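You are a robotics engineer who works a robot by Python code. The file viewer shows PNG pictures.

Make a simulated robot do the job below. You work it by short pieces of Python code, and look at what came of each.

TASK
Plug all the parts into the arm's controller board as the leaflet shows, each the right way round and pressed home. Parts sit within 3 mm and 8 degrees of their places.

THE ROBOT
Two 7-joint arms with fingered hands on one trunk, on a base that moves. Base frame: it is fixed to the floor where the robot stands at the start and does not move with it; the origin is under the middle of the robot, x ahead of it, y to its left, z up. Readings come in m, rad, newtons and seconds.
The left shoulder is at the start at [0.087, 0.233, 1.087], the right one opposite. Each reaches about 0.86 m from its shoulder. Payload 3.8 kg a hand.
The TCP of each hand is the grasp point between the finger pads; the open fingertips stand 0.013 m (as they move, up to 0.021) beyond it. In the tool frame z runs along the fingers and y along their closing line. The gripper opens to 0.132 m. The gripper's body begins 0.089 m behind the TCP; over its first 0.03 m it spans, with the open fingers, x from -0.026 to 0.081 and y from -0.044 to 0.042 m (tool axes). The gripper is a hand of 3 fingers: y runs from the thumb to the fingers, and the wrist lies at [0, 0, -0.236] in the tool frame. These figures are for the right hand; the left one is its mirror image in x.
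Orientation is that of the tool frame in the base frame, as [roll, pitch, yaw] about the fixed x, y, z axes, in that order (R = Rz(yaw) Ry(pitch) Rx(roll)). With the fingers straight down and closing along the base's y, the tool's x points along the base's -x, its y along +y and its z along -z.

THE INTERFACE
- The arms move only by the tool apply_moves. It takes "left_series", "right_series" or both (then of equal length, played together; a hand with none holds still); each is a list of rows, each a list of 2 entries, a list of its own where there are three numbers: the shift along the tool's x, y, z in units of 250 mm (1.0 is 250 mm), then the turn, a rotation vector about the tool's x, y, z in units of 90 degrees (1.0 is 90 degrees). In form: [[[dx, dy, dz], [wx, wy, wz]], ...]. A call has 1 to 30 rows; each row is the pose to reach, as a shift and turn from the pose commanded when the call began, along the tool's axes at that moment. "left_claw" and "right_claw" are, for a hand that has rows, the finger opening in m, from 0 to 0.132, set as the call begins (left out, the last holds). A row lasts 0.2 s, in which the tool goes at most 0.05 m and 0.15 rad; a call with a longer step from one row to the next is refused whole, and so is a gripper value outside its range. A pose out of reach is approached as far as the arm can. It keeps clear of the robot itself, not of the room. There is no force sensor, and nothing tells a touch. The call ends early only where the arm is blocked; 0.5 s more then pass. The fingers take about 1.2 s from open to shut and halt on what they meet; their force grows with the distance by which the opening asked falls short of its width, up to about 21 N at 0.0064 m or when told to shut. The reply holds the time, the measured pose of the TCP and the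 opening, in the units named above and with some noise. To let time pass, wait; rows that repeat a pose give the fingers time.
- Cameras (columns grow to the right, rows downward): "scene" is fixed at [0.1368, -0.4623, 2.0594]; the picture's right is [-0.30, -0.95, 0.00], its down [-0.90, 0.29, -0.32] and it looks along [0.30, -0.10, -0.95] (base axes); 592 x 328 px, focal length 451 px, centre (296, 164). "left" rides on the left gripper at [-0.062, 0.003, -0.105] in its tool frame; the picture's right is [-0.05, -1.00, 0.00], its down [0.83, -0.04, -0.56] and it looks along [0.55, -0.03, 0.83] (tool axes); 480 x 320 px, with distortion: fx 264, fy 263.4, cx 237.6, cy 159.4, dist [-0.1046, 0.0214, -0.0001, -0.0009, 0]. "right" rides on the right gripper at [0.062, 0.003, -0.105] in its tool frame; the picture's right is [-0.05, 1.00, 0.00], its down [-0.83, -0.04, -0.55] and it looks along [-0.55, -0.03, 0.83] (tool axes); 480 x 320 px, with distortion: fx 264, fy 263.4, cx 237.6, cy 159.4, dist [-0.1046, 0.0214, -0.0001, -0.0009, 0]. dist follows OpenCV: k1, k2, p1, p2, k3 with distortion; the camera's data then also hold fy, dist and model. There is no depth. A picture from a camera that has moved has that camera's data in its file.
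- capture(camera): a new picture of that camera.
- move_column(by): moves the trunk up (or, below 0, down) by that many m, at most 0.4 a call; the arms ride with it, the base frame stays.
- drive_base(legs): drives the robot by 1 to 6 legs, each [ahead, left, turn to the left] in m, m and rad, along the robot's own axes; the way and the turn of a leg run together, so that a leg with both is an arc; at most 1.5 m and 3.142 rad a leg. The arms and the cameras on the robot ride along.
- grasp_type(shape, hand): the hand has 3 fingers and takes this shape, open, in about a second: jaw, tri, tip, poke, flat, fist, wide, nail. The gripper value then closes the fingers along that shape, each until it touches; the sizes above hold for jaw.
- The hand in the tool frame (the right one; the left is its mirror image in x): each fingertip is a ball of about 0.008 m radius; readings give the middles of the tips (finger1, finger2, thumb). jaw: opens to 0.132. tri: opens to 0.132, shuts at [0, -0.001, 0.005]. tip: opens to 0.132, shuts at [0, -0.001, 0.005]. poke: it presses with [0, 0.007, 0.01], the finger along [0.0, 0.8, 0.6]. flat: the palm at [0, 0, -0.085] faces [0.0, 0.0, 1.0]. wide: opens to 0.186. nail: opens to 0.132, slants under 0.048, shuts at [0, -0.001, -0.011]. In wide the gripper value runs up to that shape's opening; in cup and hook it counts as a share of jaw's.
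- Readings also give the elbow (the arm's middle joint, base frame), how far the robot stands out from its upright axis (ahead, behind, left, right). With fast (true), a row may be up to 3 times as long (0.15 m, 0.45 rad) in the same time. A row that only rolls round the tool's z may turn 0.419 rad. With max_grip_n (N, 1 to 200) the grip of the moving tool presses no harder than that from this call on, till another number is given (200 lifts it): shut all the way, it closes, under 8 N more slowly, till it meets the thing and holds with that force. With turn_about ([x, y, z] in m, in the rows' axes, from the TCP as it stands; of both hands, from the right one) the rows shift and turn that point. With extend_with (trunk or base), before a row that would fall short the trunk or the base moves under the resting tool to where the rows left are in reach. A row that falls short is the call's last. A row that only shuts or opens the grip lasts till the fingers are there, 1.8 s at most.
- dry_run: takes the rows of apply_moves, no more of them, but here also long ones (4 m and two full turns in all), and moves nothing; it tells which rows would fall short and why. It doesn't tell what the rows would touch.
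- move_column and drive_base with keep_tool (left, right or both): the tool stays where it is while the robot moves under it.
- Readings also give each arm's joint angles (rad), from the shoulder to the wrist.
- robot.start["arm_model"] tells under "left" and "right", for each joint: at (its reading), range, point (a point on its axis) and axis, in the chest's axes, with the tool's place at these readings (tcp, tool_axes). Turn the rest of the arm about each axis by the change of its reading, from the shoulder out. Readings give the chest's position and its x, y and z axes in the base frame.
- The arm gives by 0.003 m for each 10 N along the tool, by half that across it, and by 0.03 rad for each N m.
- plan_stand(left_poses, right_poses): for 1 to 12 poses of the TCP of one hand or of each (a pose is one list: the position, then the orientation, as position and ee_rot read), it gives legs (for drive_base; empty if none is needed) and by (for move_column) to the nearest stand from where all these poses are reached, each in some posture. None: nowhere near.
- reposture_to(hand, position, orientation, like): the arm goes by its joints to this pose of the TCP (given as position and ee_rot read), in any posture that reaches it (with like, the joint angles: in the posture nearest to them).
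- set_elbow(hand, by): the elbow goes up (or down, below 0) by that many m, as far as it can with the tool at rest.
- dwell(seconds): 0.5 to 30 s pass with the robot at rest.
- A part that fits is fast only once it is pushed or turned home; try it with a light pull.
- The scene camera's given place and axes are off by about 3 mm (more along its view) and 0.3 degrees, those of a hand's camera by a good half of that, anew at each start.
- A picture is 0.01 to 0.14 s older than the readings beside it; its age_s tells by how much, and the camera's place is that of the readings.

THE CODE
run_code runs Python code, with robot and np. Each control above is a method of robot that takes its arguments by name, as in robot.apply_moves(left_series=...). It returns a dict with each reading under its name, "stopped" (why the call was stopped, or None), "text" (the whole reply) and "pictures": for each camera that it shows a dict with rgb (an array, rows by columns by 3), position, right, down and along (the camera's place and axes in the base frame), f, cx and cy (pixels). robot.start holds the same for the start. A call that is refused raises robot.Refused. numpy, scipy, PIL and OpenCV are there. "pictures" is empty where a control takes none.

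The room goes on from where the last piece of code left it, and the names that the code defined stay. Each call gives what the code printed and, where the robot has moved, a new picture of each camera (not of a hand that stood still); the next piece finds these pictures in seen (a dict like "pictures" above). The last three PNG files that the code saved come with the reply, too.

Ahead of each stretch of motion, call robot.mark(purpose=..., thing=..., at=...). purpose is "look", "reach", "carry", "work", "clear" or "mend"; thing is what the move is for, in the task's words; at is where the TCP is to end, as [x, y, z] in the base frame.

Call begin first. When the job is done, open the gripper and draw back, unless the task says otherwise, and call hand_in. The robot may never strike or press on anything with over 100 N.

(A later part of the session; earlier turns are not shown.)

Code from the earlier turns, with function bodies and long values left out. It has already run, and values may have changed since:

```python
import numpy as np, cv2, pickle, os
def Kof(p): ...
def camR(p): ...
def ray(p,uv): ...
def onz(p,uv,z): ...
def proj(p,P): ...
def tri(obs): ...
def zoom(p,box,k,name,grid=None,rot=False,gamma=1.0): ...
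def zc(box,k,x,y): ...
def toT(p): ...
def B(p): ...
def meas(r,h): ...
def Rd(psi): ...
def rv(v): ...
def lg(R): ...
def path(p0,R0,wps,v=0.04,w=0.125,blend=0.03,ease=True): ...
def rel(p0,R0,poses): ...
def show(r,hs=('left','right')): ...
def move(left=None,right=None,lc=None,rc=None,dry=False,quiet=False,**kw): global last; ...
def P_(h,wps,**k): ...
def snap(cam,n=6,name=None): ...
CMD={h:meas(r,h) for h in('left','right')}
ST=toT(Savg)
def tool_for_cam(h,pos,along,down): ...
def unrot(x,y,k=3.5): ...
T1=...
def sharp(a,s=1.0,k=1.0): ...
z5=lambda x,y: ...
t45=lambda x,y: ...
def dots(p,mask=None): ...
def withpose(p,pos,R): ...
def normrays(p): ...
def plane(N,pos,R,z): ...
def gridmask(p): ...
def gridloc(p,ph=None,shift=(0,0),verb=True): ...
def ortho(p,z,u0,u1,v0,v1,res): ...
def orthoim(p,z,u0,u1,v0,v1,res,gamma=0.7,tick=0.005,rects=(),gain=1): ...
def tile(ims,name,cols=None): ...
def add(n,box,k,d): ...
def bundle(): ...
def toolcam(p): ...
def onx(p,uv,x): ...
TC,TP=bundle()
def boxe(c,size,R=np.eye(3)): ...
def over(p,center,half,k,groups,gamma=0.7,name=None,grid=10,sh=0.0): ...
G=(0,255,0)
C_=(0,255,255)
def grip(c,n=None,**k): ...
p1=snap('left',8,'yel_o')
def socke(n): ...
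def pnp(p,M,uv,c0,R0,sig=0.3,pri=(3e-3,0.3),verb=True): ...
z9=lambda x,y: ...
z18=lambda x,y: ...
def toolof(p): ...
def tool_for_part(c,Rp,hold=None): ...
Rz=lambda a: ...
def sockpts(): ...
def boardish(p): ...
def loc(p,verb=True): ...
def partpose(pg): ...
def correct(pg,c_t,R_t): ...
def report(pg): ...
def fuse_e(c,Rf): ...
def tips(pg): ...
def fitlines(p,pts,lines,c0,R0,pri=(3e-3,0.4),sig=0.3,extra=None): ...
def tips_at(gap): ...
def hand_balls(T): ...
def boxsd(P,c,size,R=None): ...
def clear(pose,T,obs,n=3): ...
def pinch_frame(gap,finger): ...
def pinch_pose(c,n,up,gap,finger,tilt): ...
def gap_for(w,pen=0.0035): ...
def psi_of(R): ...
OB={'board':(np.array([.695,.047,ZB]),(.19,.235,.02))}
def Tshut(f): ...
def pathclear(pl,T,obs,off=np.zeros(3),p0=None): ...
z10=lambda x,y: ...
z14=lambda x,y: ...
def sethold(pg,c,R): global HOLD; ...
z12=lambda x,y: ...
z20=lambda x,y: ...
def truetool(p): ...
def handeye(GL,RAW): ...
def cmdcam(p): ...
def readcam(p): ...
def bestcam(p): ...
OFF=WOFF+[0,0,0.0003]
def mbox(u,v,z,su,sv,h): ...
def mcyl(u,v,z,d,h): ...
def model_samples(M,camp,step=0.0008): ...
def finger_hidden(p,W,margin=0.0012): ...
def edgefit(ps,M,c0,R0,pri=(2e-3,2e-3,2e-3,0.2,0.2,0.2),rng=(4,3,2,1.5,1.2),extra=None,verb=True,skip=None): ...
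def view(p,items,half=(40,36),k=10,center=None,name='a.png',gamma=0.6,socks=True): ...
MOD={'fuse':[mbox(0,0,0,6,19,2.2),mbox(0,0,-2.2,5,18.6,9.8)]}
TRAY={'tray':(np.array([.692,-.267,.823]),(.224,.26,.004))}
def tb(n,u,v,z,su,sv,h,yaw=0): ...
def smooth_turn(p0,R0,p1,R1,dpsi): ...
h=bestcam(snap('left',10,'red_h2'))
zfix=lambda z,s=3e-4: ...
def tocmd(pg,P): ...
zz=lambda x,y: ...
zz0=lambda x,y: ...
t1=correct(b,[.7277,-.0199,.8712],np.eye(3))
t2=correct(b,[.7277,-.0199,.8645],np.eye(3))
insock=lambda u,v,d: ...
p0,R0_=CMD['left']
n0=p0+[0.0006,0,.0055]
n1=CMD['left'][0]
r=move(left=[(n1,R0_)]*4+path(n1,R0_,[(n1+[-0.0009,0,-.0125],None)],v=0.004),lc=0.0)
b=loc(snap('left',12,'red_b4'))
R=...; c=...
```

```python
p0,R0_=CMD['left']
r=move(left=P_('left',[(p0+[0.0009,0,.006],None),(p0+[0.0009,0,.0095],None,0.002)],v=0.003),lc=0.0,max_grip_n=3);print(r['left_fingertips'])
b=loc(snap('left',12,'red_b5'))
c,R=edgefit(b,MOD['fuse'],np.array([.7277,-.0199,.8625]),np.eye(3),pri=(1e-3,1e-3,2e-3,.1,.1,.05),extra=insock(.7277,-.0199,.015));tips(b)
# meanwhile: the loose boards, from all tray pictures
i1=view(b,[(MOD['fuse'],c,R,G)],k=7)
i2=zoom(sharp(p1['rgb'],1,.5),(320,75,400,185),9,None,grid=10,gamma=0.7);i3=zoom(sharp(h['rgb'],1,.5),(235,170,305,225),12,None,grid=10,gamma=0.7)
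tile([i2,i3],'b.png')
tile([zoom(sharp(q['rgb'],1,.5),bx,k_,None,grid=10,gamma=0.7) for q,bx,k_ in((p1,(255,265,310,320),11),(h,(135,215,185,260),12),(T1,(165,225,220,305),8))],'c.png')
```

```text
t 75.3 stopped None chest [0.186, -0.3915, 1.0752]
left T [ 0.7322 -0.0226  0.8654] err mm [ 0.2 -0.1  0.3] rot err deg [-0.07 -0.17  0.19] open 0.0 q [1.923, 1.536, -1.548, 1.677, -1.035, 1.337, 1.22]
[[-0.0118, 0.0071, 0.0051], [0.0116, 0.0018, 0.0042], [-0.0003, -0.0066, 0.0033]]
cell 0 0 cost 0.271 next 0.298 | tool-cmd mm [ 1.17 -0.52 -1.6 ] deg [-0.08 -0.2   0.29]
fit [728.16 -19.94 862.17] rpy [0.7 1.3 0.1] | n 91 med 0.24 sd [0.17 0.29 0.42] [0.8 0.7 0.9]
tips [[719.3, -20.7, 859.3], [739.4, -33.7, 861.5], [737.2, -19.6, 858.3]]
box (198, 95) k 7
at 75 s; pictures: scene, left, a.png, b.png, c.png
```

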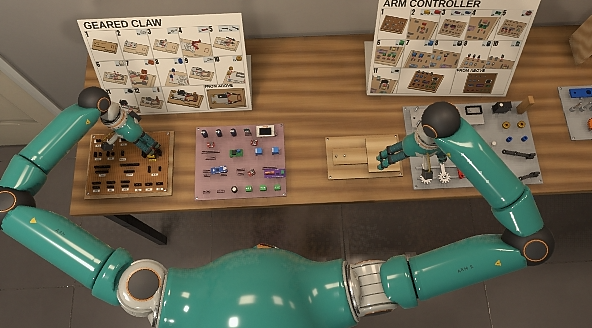

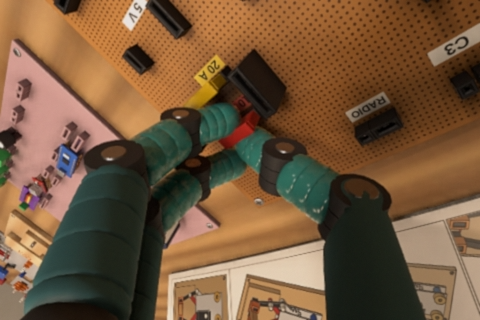

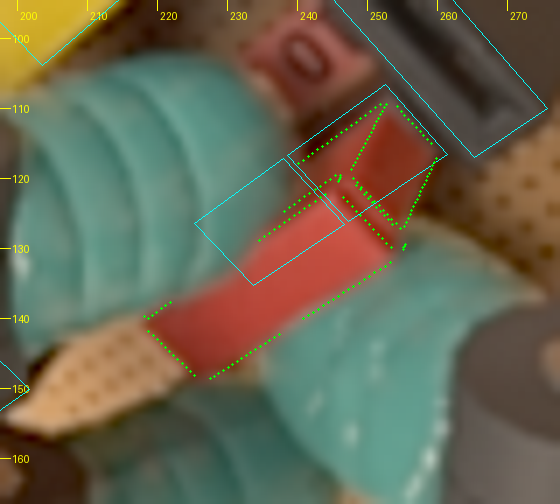

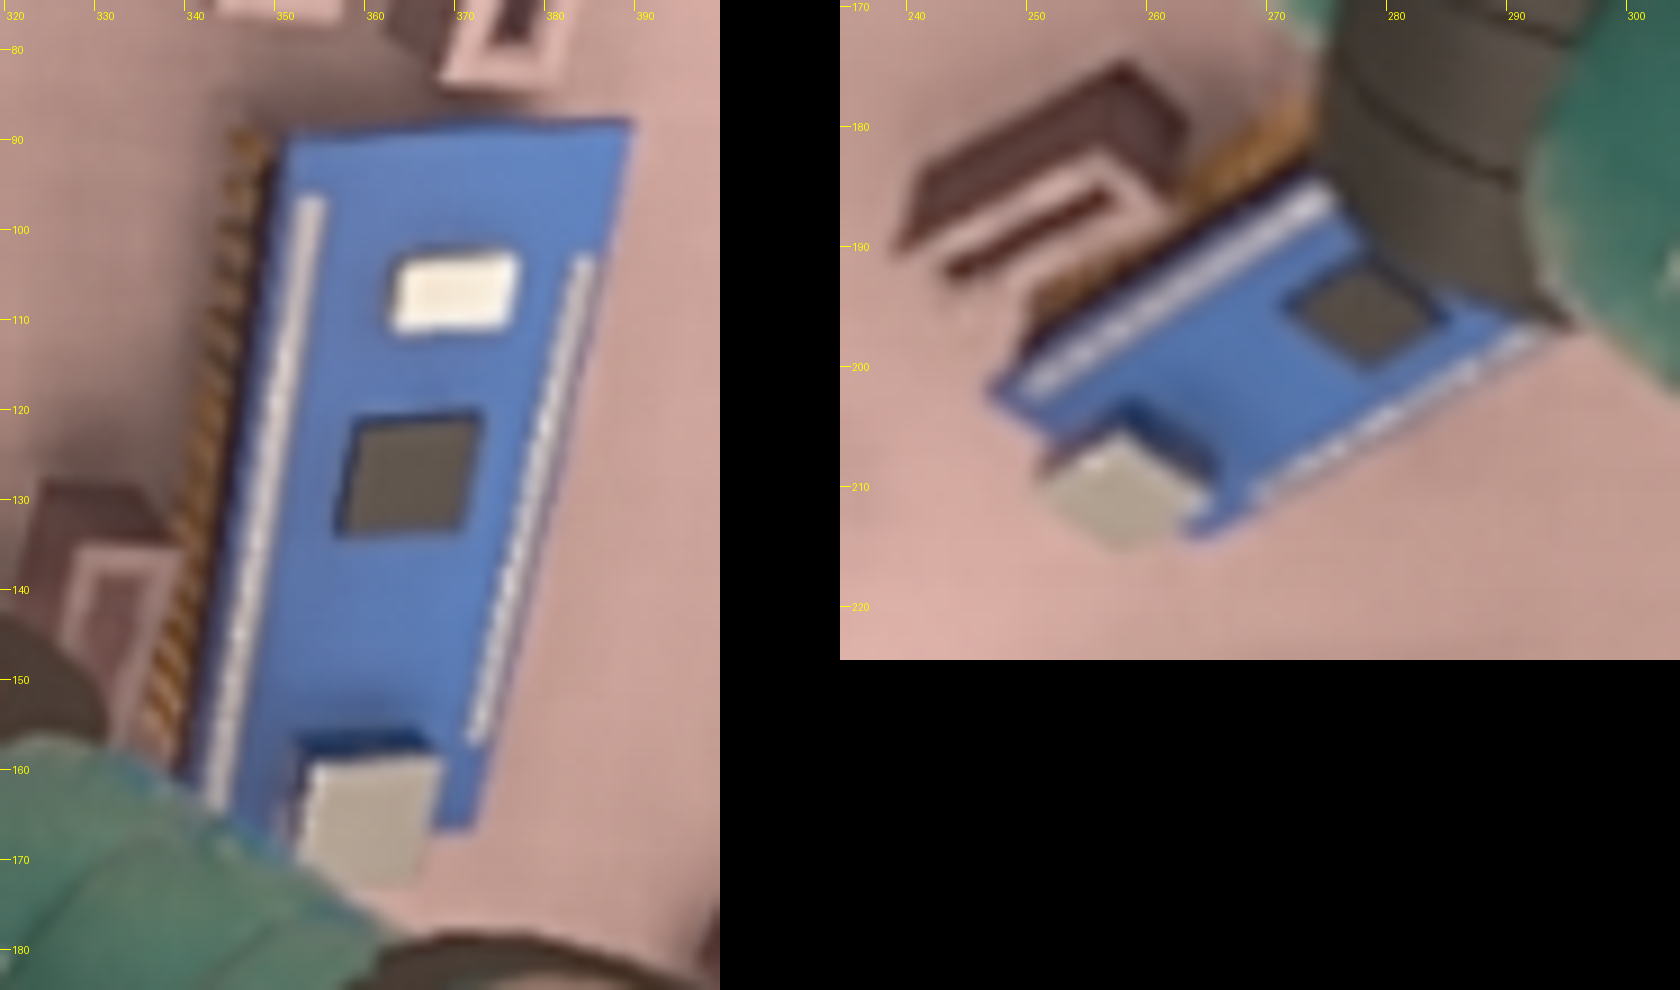

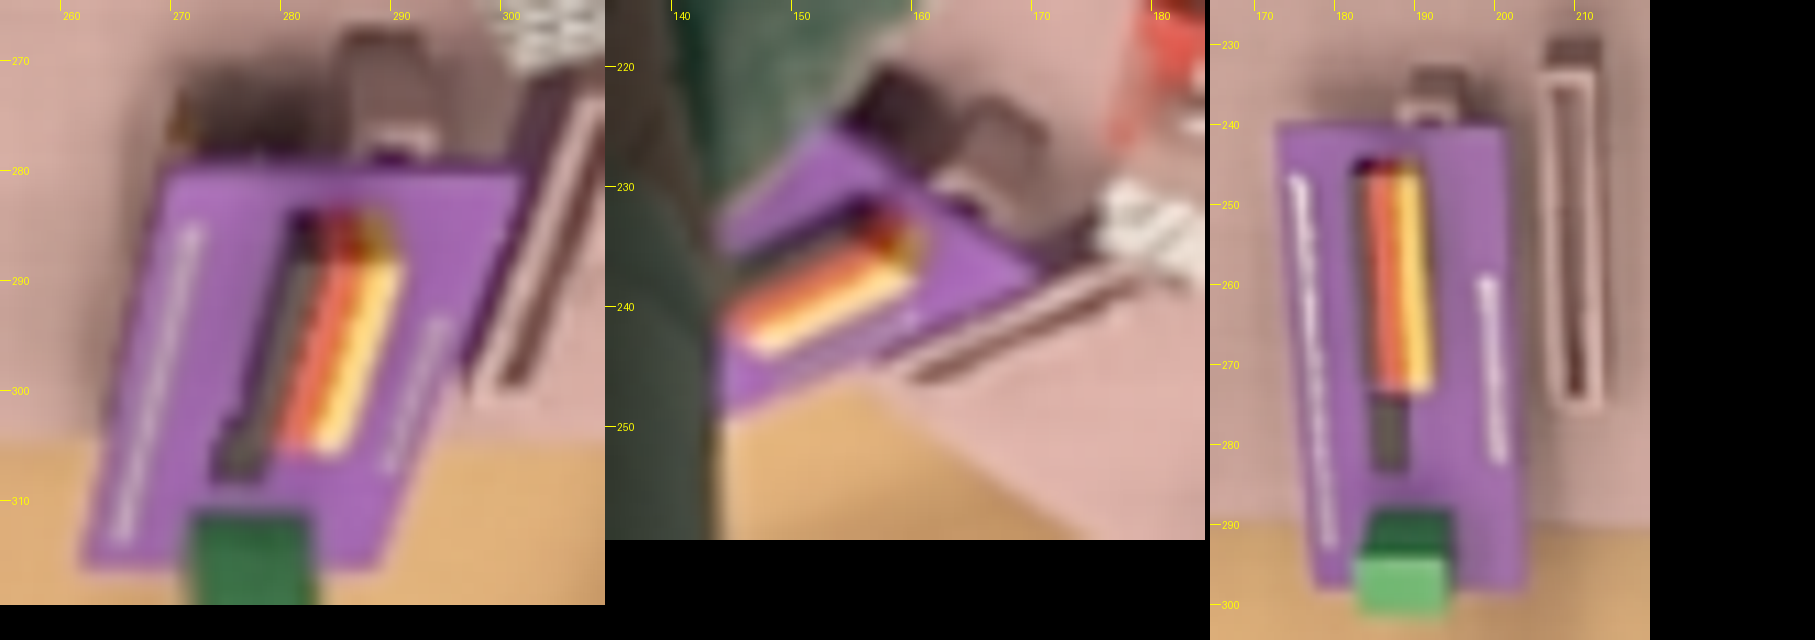

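```python
OB['Fred']=(np.array([.7277,-.0199,.862]),(.006,.019,.012));TRAY.pop('red')
for n in TC:TC[n]['cam']=None
HOLDERS={'d1f':((645,103),(650,240),22.5),'d1n':((572,118),(574,232),17.5),'d2n':((578,408),(580,517),17.5),'d3f':((658,668),(662,795),22.5),'d3n':((587,681),(592,780),17.5),'nf':((675,1050),(682,1245),42),'pl':((998,75),(995,397),52.5),'ps':((878,150),(876,325),28.5)}
rigid=(2e-3,2e-3,1e-5,1e-4,1e-4,1e-4);HP={}
for n,(a,b_,L) in HOLDERS.items():
    c=(onz(TC['T1'],t45(*a),.8313)+onz(TC['T1'],t45(*b_),.8313))/2
    c2,_=edgefit([TC['T1'],TC['L1'],TC['B1']],[mbox(0,0,0,5.5,L,8.3)],c,np.eye(3),pri=rigid,rng=(2,1.5,1.2),verb=False);HP[n]=c2
    print(n,np.round(c*1e3,1),np.round(c2*1e3,1),'ends',np.round([onz(TC['T1'],t45(*x),.8313)[1]*1e3 for x in(a,b_)],1))
# canonical models: u ahead, v left, as they sit on the board
MOD['cpu']=[mbox(0,0,0,18,44,1.6),mbox(0,18.5,3.8,7.6,8,3.8),mbox(0,-3.5,1,7,7,1),mbox(0,-14,2,6,4,2)]
MOD['servo']=[mbox(0,0,0,25,60,1.6),mbox(0,23,9,11,7.5,9),mbox(0,-13,6,7.5,28,6)]
cN,RN=edgefit([TC[n] for n in('T1','L1','B1')],MOD['cpu'][:1],np.array([.6635,-.2072,.834]),Rz(187))
cP,RP=edgefit([TC[n] for n in('T1','L1','red_h')],MOD['servo'][:1],np.array([.6456,-.3668,.834]),Rz(180))
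tile([view(TC[n],[(MOD['cpu'],cN,RN,G)],half=(24,38),k=9,socks=False,name=None) for n in('T1',)]+[view(TC['L1'],[(MOD['cpu'],cN,RN,G)],half=(30,20),k=9,socks=False,name=None),view(bestcam(p1),[(MOD['cpu'],cN,RN,G)],half=(36,50),k=7,socks=False,name=None)],'a.png')
tile([view(TC['T1'],[(MOD['servo'],cP,RP,G),([mbox(0,0,0,5.5,42,8.3)],HP['nf'],np.eye(3),C_)],half=(26,38),k=9,socks=False,name=None),view(TC['L1'],[(MOD['servo'],cP,RP,G)],half=(34,22),k=9,socks=False,name=None),view(TC['red_h'],[(MOD['servo'],cP,RP,G)],half=(24,26),k=12,socks=False,name=None)],'b.png')
```

```text
d1f [ 663.3 -171.8  831.3] [ 663.1 -172.1  831.3] ends [-160.7 -183. ]
d1n [ 650.8 -172.2  831.3] [ 651.1 -172.3  831.3] ends [-162.9 -181.5]
d2n [ 650.6 -220.1  831.3] [ 651.1 -220.2  831.3] ends [-210.8 -229.4]
d3f [ 663.7 -267.8  831.3] [ 663.6 -268.1  831.3] ends [-256.1 -279.5]
d3n [ 650.9 -267.6  831.3] [ 651.1 -267.9  831.3] ends [-258.4 -276.7]
nf [ 665.  -352.4  831.3] [ 664.8 -351.8  831.3] ends [-330.5 -374.3]
pl [ 721.9 -182.4  831.3] [ 721.8 -182.1  831.3] ends [-155.9 -208.8]
ps [ 701.7 -182.7  831.3] [ 701.4 -182.3  831.3] ends [-168.3 -197. ]
fit [ 663.64 -207.47  834.88] rpy [   3.1   11.3 -171.3] | n 605 med 0.31 sd [0.07 0.12 0.35] [1.  1.1 0.3]
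fit [ 645.31 -366.91  833.94] rpy [   0.4    1.1 -179.7] | n 842 med 0.26 sd [0.06 0.15 0.15] [0.2 0.7 0.2]
box (180, 47) k 9
box (68, 41) k 9
box (323, 79) k 7
box (163, 230) k 9
box (198, 59) k 9
box (245, 266) k 12
at 75 s; pictures: a.png, b.png
```

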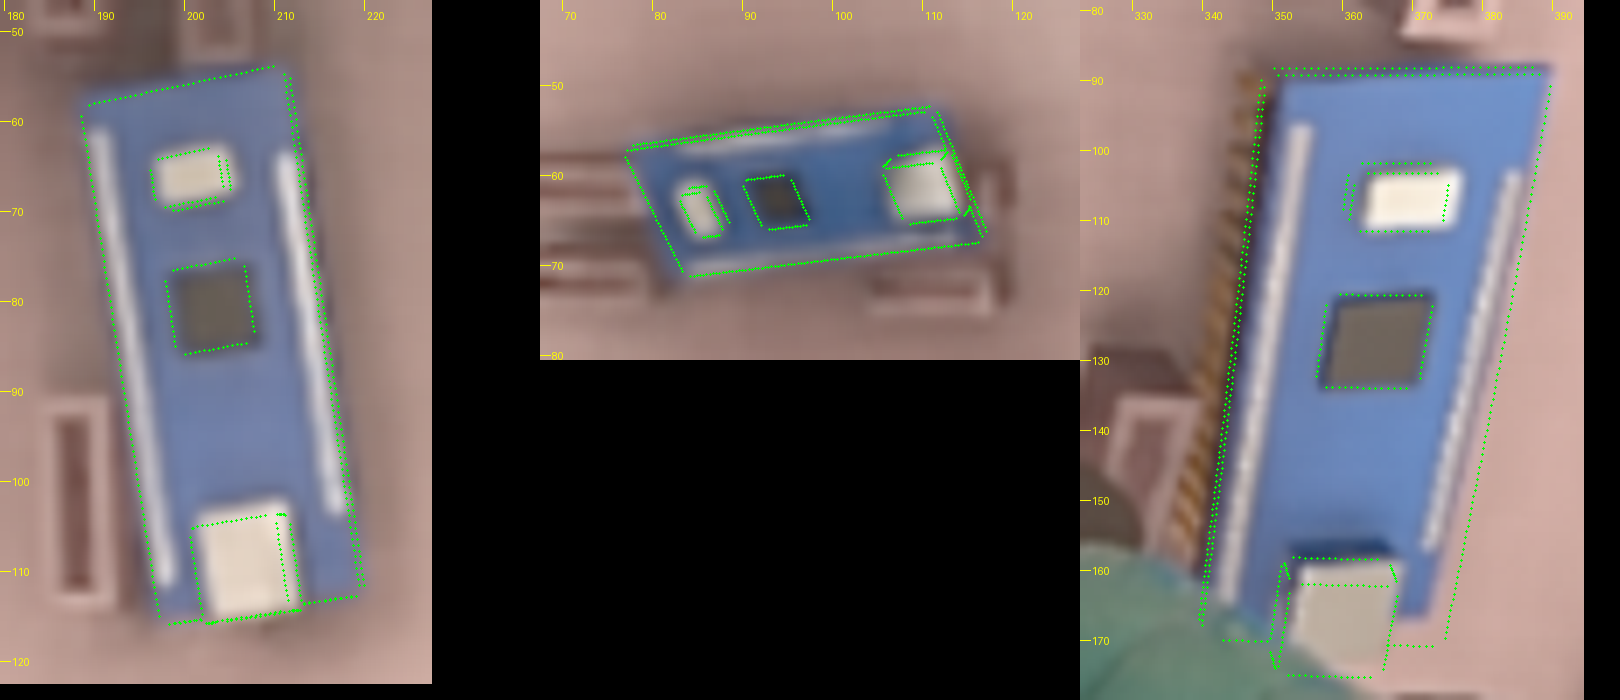

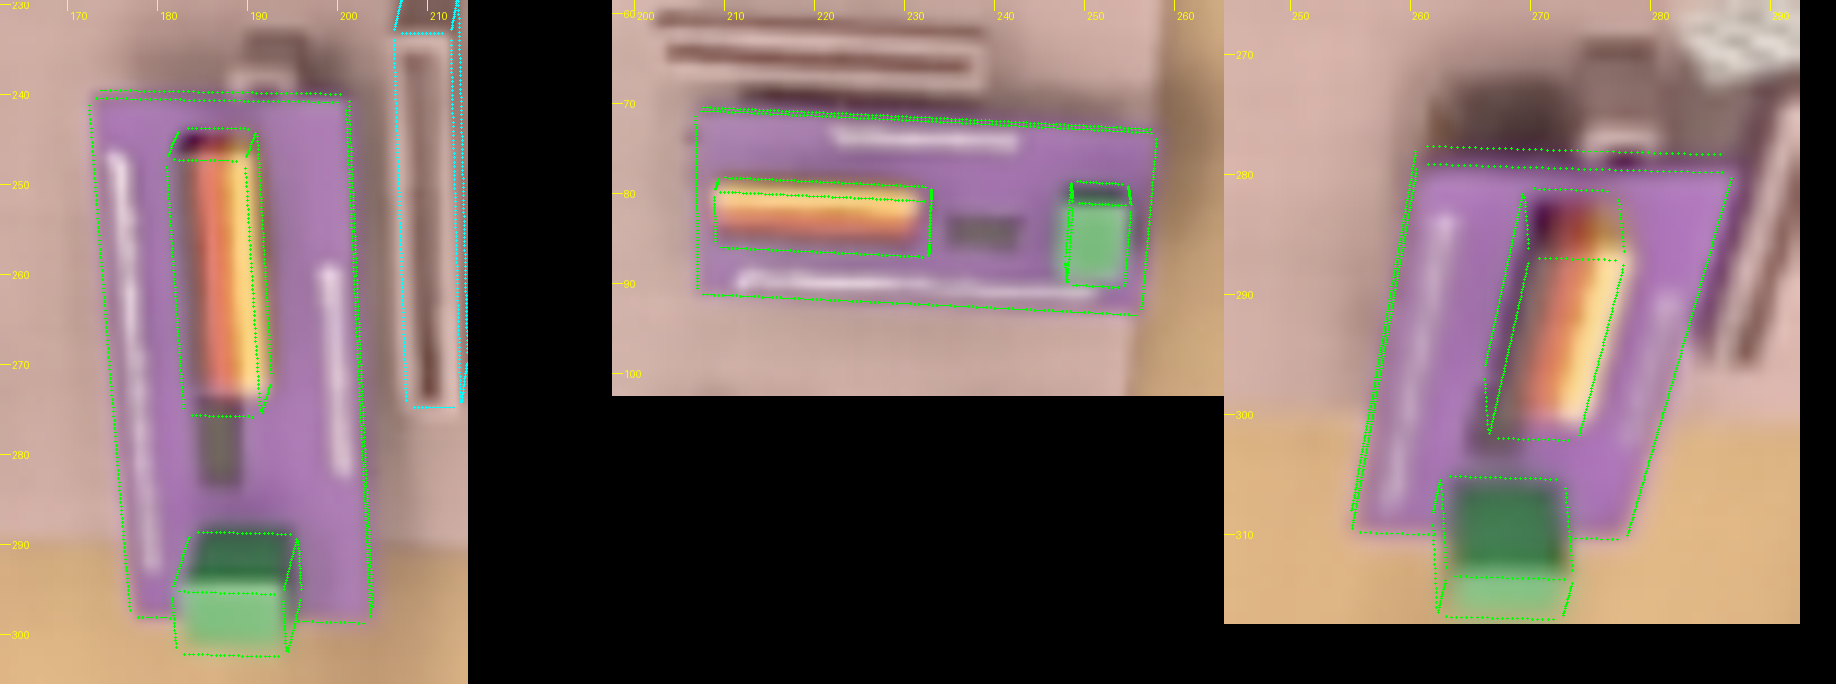

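```python
for n,(a,b_,L) in HOLDERS.items():TRAY['h'+n]=(HP[n],(.0055,L/1e3,.0083))
tb('hd2f',663.5,-220.2,831.3,5.5,22.5,8.3);tb('hnn',649.5,-351.9,831.3,5.5,34,8.3)
tb('dB',650.5,-301,843,16,21,20,32);tb('dA',741.5,-184,843,16,21,20,3);tb('dC',742,-311.5,843,16,21,20,-3)
tb('cpu',663.6,-207.4,834.2,18,44,11,8);tb('servo',645.3,-366.9,834,25,60,4);tb('5V',712,-257.2,834.7,22,38,11);tb('K1',712,-322.5,847,15.5,19,24);tb('K2',712,-370.5,847,15.5,19,24)
tb('radio',772,-293,861,5,16,38);tb('oled',772,-345,845,33,52,22)
MOD['servo']=[mbox(0,0,0,25,60,1.6),mbox(0,22.5,8.6,10.5,7.5,8.6),mbox(-.2,-13.8,6,7.6,26.5,6),mbox(1.5,8,1,5,10,1)]
def span_pose(c,psi,gap,dz=0):
    """three-point grip: middle between thumb and fingers at c (finger height)"""
    R=Rd(psi);T=tips_at(gap);return np.array(c)-R@np.array([0,-.0011,T[0,2]]),R
Pg=span_pose([.6453,-.3669,.8328],270,.084)
print(clear(Pg,tips_at(.086),TRAY,4))
Pp=span_pose([.6772,.0431,.8525],90,.084);print(clear(Pp,tips_at(.084),OB,4))
p0,R0_=CMD['left'];hov=Pg[0]-OFF+[0,0,.028]
st=p0+[0,0,.024]
pl=path(st,R0_,[(st+[0,0,.02],None)]+smooth_turn(st+[0,0,.02],R0_,hov+[0,0,.02],Pg[1],49)+[(hov,None,.015)])
r=move(left=[(st,R0_)]+pl+[(Pg[0]-OFF,Pg[1])],dry=True)
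```

```text
[(-1.9, 'dB', 'th'), (0.7, 'tray', 'th'), (3.1, 'hnn', 'th'), (4.7, 'servo', 'f1')]
[(-0.1, 'board', 'f1'), (3.7, '5V0', 'th'), (4.2, 'cpu0', 'f1'), (7.2, 'cpu1', 'f2')]
14 rows; every row is in reach
left fingertips at the last pose, as now bent (base frame): [[0.513, -0.526, 0.834], [0.537, -0.528, 0.835], [0.528, -0.516, 0.835]]
at 75 s; pictures: scene
```

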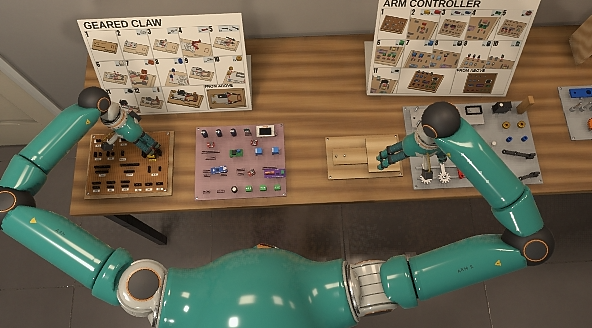

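```python
robot.mark(purpose='clear',thing='red fuse',at=B(st))
r=move(left=P_('left',[(p0+[0,0,.001],None,0.001),(st,None,.014)]),lc=0.005,max_grip_n=200,quiet=True)
robot.mark(purpose='reach',thing='purple servo board',at=B(Pg[0]-OFF))
r=move(left=pl,lc=0.068);print(r['left_fingertips'])
h=bestcam(snap('left',14,'servo_h'));tips(h)
c,R=edgefit(h,MOD['servo'],cP,RP,extra=zfix(.834,5e-4))
view(h,[(MOD['servo'],c,R,G),([mbox(0,0,0,5.5,42,8.3)],HP['nf'],np.eye(3),C_)],half=(115,50),k=7,socks=False)
```

```text
t 80.0 stopped None chest [0.1861, -0.3917, 1.0744]
left T [ 0.6457 -0.3668  0.8652] err mm [ 1.1 -0.  -1.7] rot err deg [ 0.21 -0.11  0.14] open 0.0671 q [2.684, 0.538, -2.065, 1.855, -0.948, 0.892, 3.011]
[[-0.0122, 0.0407, 0.005], [0.0121, 0.0414, 0.0057], [-0.0003, -0.0428, 0.0043]]
tips [[634.6, -408.4, 859.2], [658.9, -409.0, 858.5], [646.3, -324.8, 860.1]]
fit [ 646.1  -366.7   833.68] rpy [   0.2    0.1 -179.8] | n 486 med 0.30 sd [0.1  0.05 0.21] [0.5 0.4 0.2]
box (123, 66) k 7
at 80 s; pictures: scene, left, a.png
```

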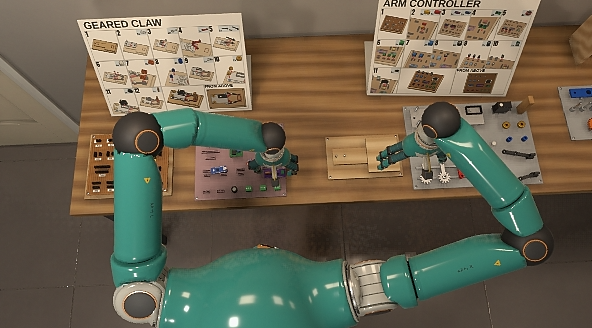

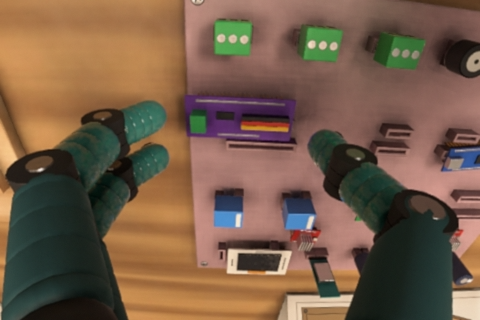

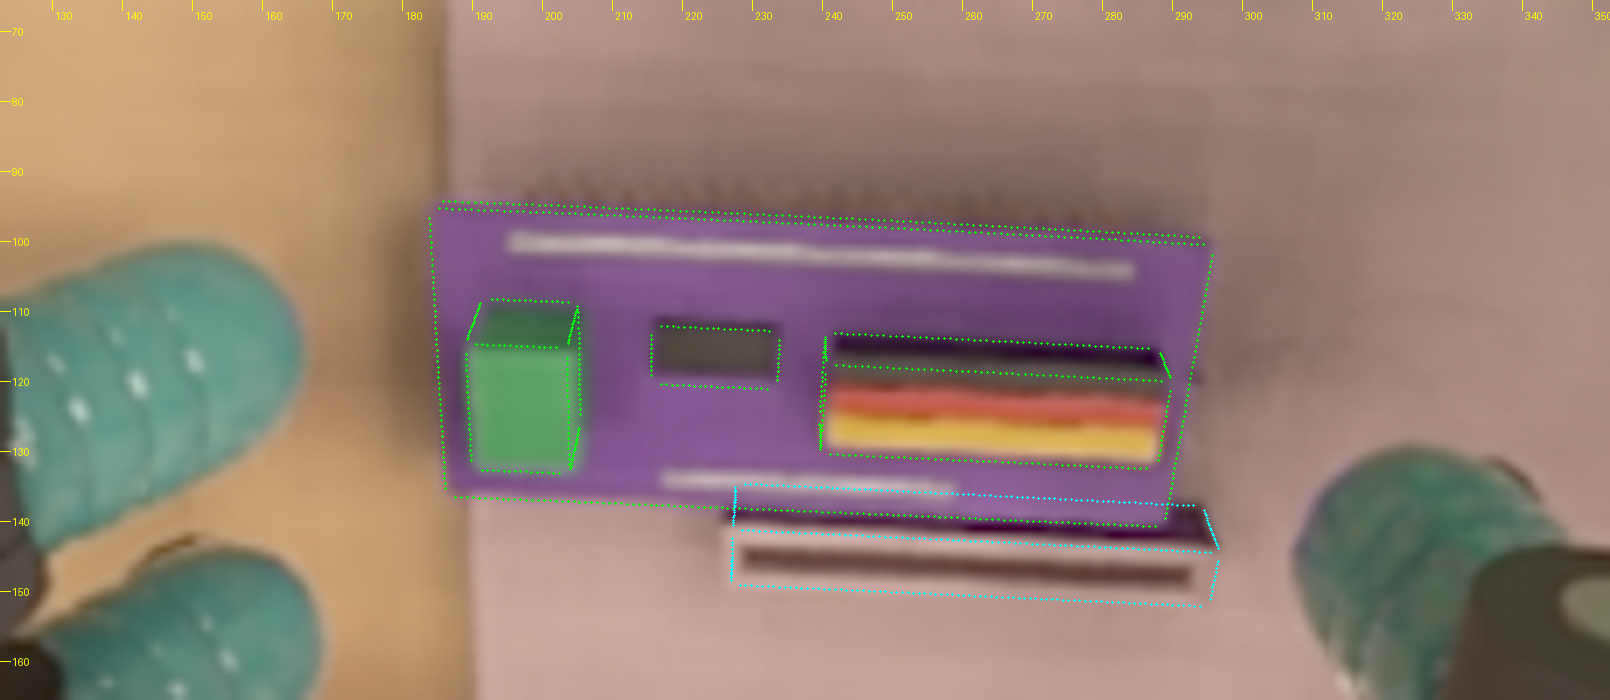

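```python
Pg=span_pose([c[0],c[1]+.0004,.8330],270,.084);Pg=(tocmd(h,Pg)[0],CMD['left'][1])
r=move(left=P_('left',[(Pg[0]+[0,0,.012],Pg[1],.012),Pg],v=0.007))
r=move(left=[CMD['left']]*6,lc=0.0,max_grip_n=12);print(r['left_fingertips'])
g1=bestcam(snap('left',12,'servo_g'));Tw=tips(g1)
c1,R1=edgefit(g1,MOD['servo'],c,R);view(g1,[(MOD['servo'],c1,R1,G)],half=(100,45),k=7,socks=False)
```

```text
t 81.2 stopped None chest [0.1864, -0.3915, 1.074]
left T [ 0.6445 -0.3661  0.8403] err mm [ 0.4  0.4 -0.2] rot err deg [ 0.09 -0.11  0.03] open 0.0671 q [2.683, 0.485, -2.129, 1.859, -0.942, 0.805, 3.011]
t 83.3 stopped None chest [0.1856, -0.3914, 1.0741]
left T [ 0.6422 -0.3655  0.8423] err mm [-1.8  1.   1.8] rot err deg [0.38 0.06 0.31] open 0.0366 q [2.686, 0.485, -2.128, 1.861, -0.937, 0.812, 3.014]
[[-0.012, 0.0205, 0.0046], [0.0121, 0.0195, 0.0044], [0.0002, -0.0291, 0.0031]]
tips [[631.5, -387.5, 835.9], [655.6, -386.4, 836.1], [643.5, -337.9, 837.8]]
fit [ 646.94 -367.16  832.13] rpy [  2.9  -0.3 174.3] | n 175 med 0.50 sd [0.57 0.13 0.95] [1.2 1.  0.7]
box (136, 96) k 7
at 83 s; pictures: scene, left, a.png
```

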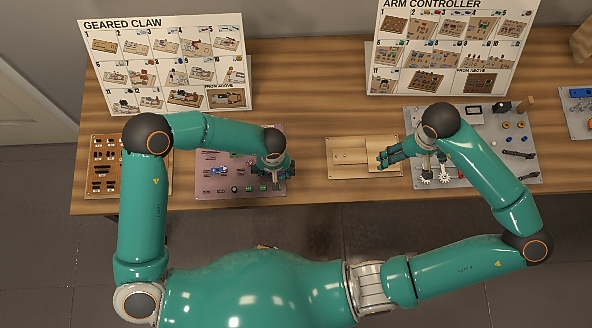

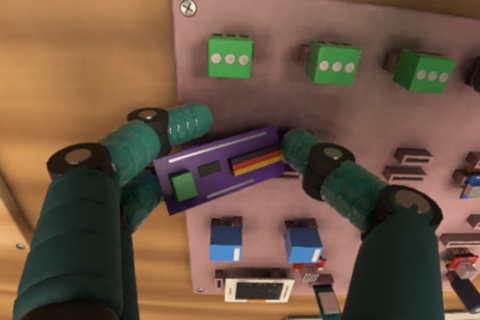

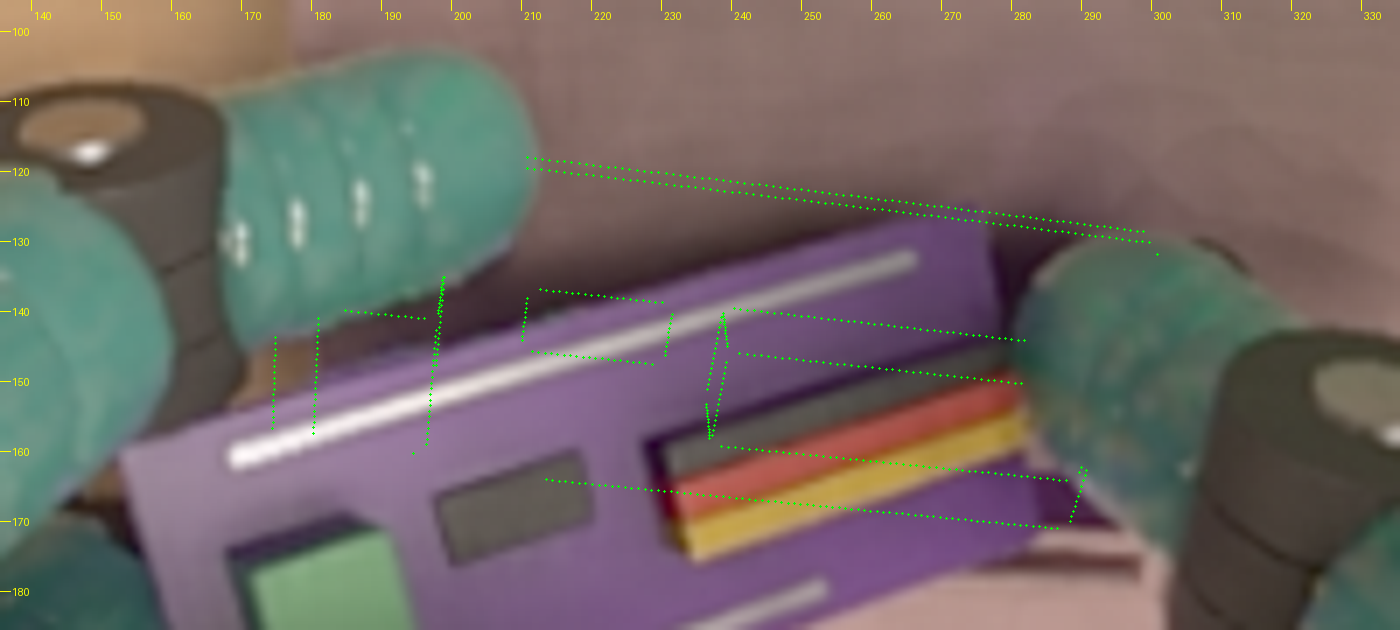

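```python
zoom(sharp(g1['rgb'],1,.5),(120,95,330,230),7,'a.png',grid=10,gamma=0.65)
S1=snap('scene',10);zoom(sharp(S1['rgb'],1,.5),(240,140,310,200),12,'b.png',grid=10,gamma=0.7)
```

```text
at 83 s; pictures: a.png, b.png
```

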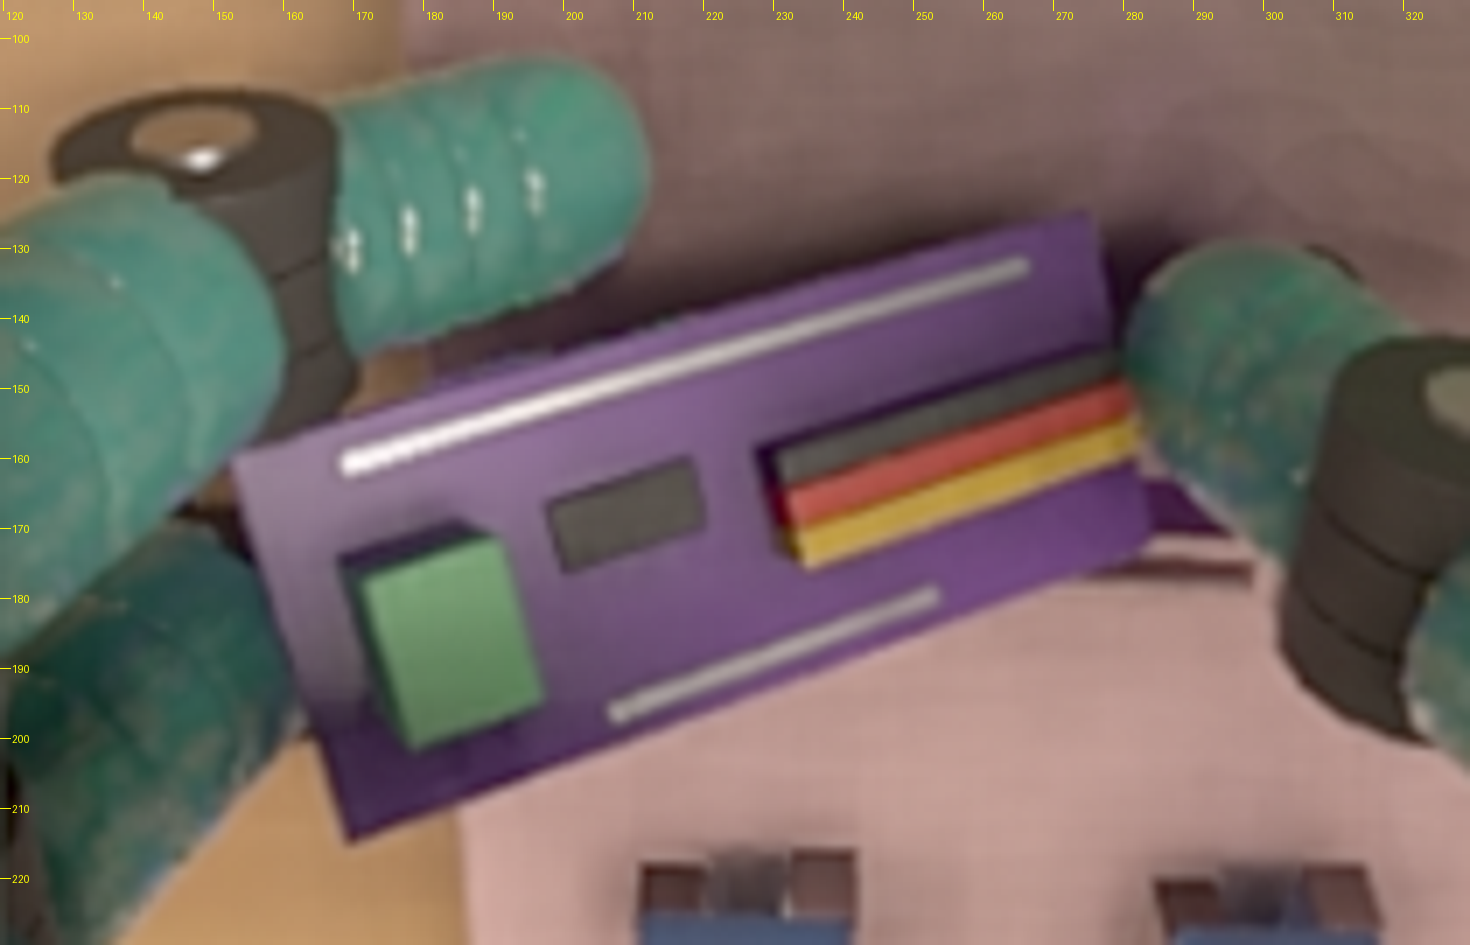

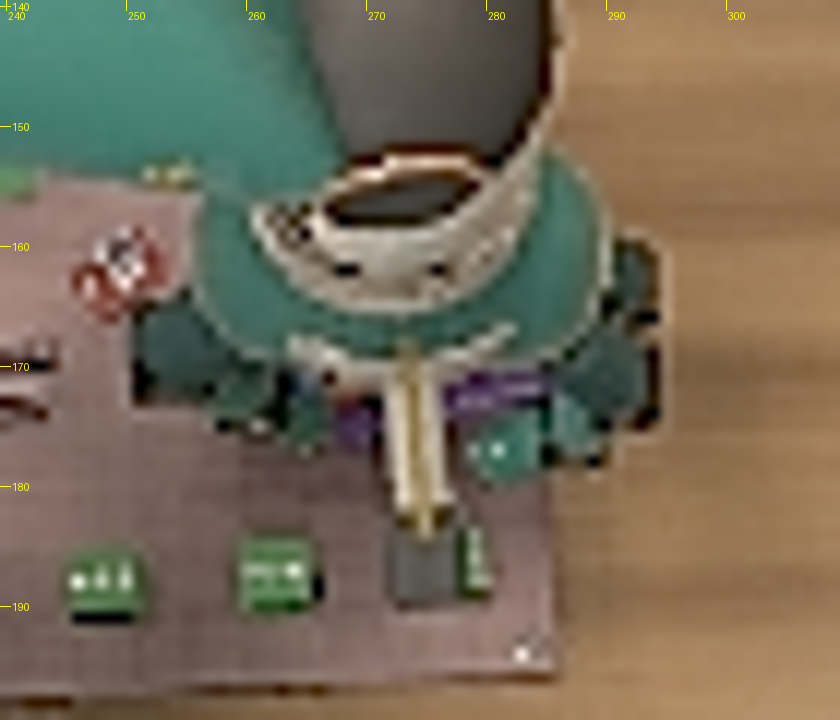

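```python
z7=lambda x,y:zc((120,95),7,x,y)
PM=np.array([[12.5,30,0],[12.5,-30,0],[-12.5,-30,0],[-12.5,30,0]])/1e3
c1,R1,_=pnp(g1,PM,[z7(232,455),z7(1090,210),z7(1152,540),z7(347,845)],np.array([.652,-.37,.845]),rv([-.4,0,0])@Rz(190),pri=(.02,1))
c1,R1=edgefit(g1,MOD['servo'],c1,R1)
print('corners',np.round((PM@R1.T+c1)*1e3,1));print('tips in part',np.round((Tw-c1)@R1*1e3,1))
pins=np.array([[9.9,24.5,-11],[9.9,-24.5,-11],[-9.9,12.5,-11],[-9.9,-12.5,-11]])/1e3;print('pin tips',np.round((pins@R1.T+c1)*1e3,1))
view(g1,[(MOD['servo'],c1,R1,G)],half=(80,55),k=6,socks=False)
```

```text
res px [-0.2  0.   0.  -0.4 -0.2  0.5  0.3 -0.1] sd mm [0.29 0.1  0.36] sd deg [0.6 0.7 0.4]
fit [ 649.75 -371.87  846.43] rpy [  30.5   21.9 -162.7] | n 485 med 0.22 sd [0.14 0.05 0.19] [0.3 0.4 0.3]
corners [[ 641.  -401.7  855.9]
 [ 636.4 -349.   827.6]
 [ 658.6 -342.   837. ]
 [ 663.1 -394.8  865.2]]
tips in part [[ 24.4   7.4  -6.2]
 [  2.7   8.4 -16.6]
 [ -0.6 -34.4   9.2]]
pin tips [[ 647.9 -400.4  845.5]
 [ 644.2 -357.3  822.4]
 [ 664.5 -384.4  847.2]
 [ 662.6 -362.4  835.5]]
box (146, 106) k 6
at 83 s; pictures: a.png
```

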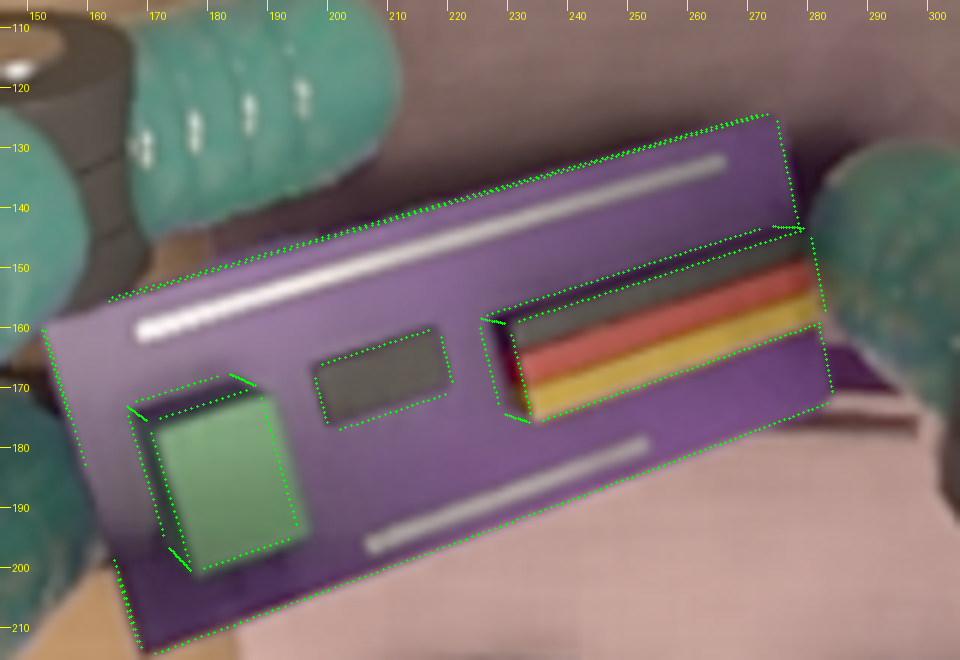

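```python
print('claw base edge',onz(ST,(326,138),.828),onz(ST,(328,177),.828))
sethold(g1,c1,R1)
p0,R0_=CMD['left'];q0=p0+[-0.004,0,.0075]
R2=Rz(-17)@R0_
pl=P_('left',[(q0,None,.005),(q0+[-.002,-.035,0],None,.012),(q0+[0,-.068,0],R2,.012)],w=.08)
r=move(left=pl,dry=True)
robot.mark(purpose='mend',thing='purple servo board',at=B(pl[-1][0]-[0,0,.009]))
r=move(left=pl);print(r['left_fingertips'])
g2=bestcam(snap('left',10,'servo_g2'));Tw=tips(g2);c2,R2_=partpose(g2)
c2,R2_=edgefit(g2,MOD['servo'],c2,R2_,rng=(7,5,3,2,1.5),pri=(5e-3,5e-3,5e-3,.3,.3,.3));print('pin tips',np.round((pins@R2_.T+c2)*1e3,1))
view(g2,[(MOD['servo'],c2,R2_,G)],half=(90,60),k=5,socks=False)
```

```text
claw base edge [ 0.7443 -0.5185  0.828 ] [ 0.6244 -0.5168  0.828 ]
10 rows; every row is in reach
left fingertips at the last pose, as now bent (base frame): [[0.483, -0.598, 0.844], [0.503, -0.61, 0.844], [0.519, -0.562, 0.845]]
t 85.8 stopped None chest [0.1862, -0.3916, 1.074]
left T [ 0.6405 -0.4335  0.8475] err mm [ 0.5  1.  -0.5] rot err deg [ 0.04 -0.19  0.18] open 0.0194 q [2.628, 0.349, -1.997, 1.665, -0.935, 0.929, 2.761]
[[-0.0121, 0.0088, 0.0023], [0.0118, 0.0092, 0.0018], [-0.0002, -0.0129, 0.001]]
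tips [[627.2, -439.8, 843.4], [649.9, -447.2, 844.0], [644.9, -422.5, 844.8]]
fit [ 635.8  -439.84  865.06] rpy [ 43.1  18.3 161.2] | n 228 med 0.56 sd [0.37 0.16 0.56] [0.4 0.4 0.6]
pin tips [[ 616.1 -460.   870.2]
 [ 637.6 -429.5  838.4]
 [ 639.2 -458.6  868.6]
 [ 650.1 -443.   852.4]]
box (132, 99) k 5
at 86 s; pictures: scene, left, a.png
```

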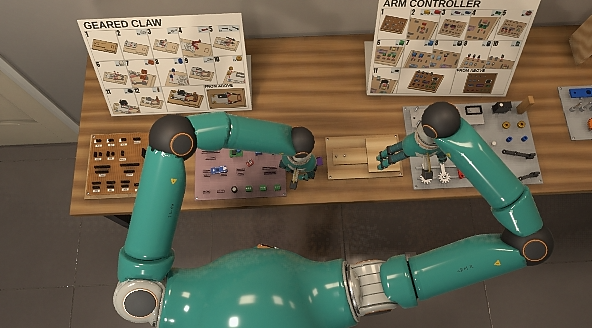

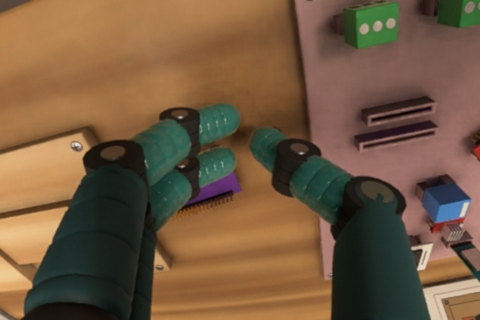

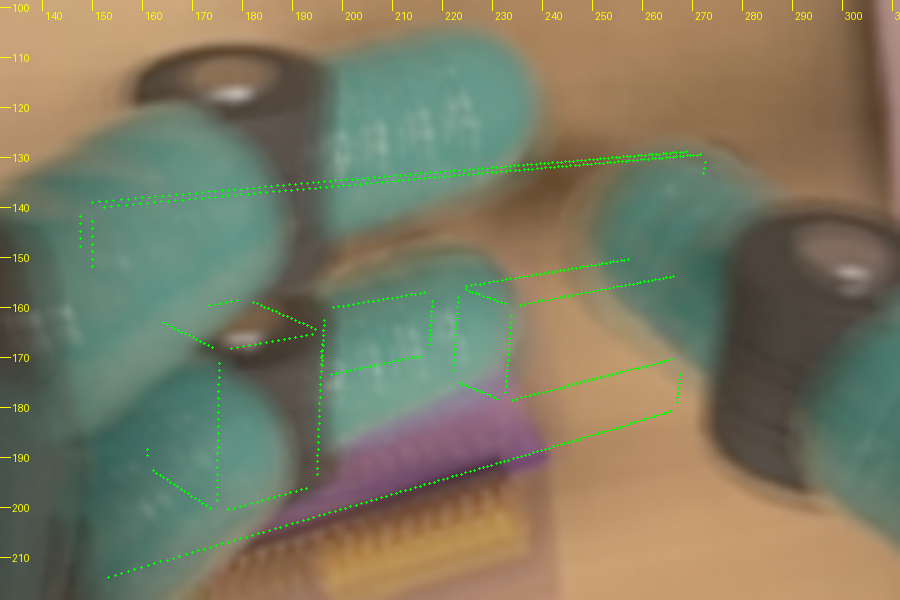

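```python
g3=bestcam(snap('left',10,'servo_g3'));S1=snap('scene',10);Rr=snap('right',8)
zoom(sharp(g3['rgb'],1,.5),(140,120,300,250),8,'a.png',grid=10,gamma=0.65)
zoom(sharp(S1['rgb'],1,.5),(235,135,345,200),12,'b.png',grid=10,gamma=0.7)
zoom(sharp(Rr['rgb'],1,.5),(340,60,480,200),7,'c.png',grid=10,gamma=0.7)
```

```text
at 86 s; pictures: a.png, b.png, c.png
```

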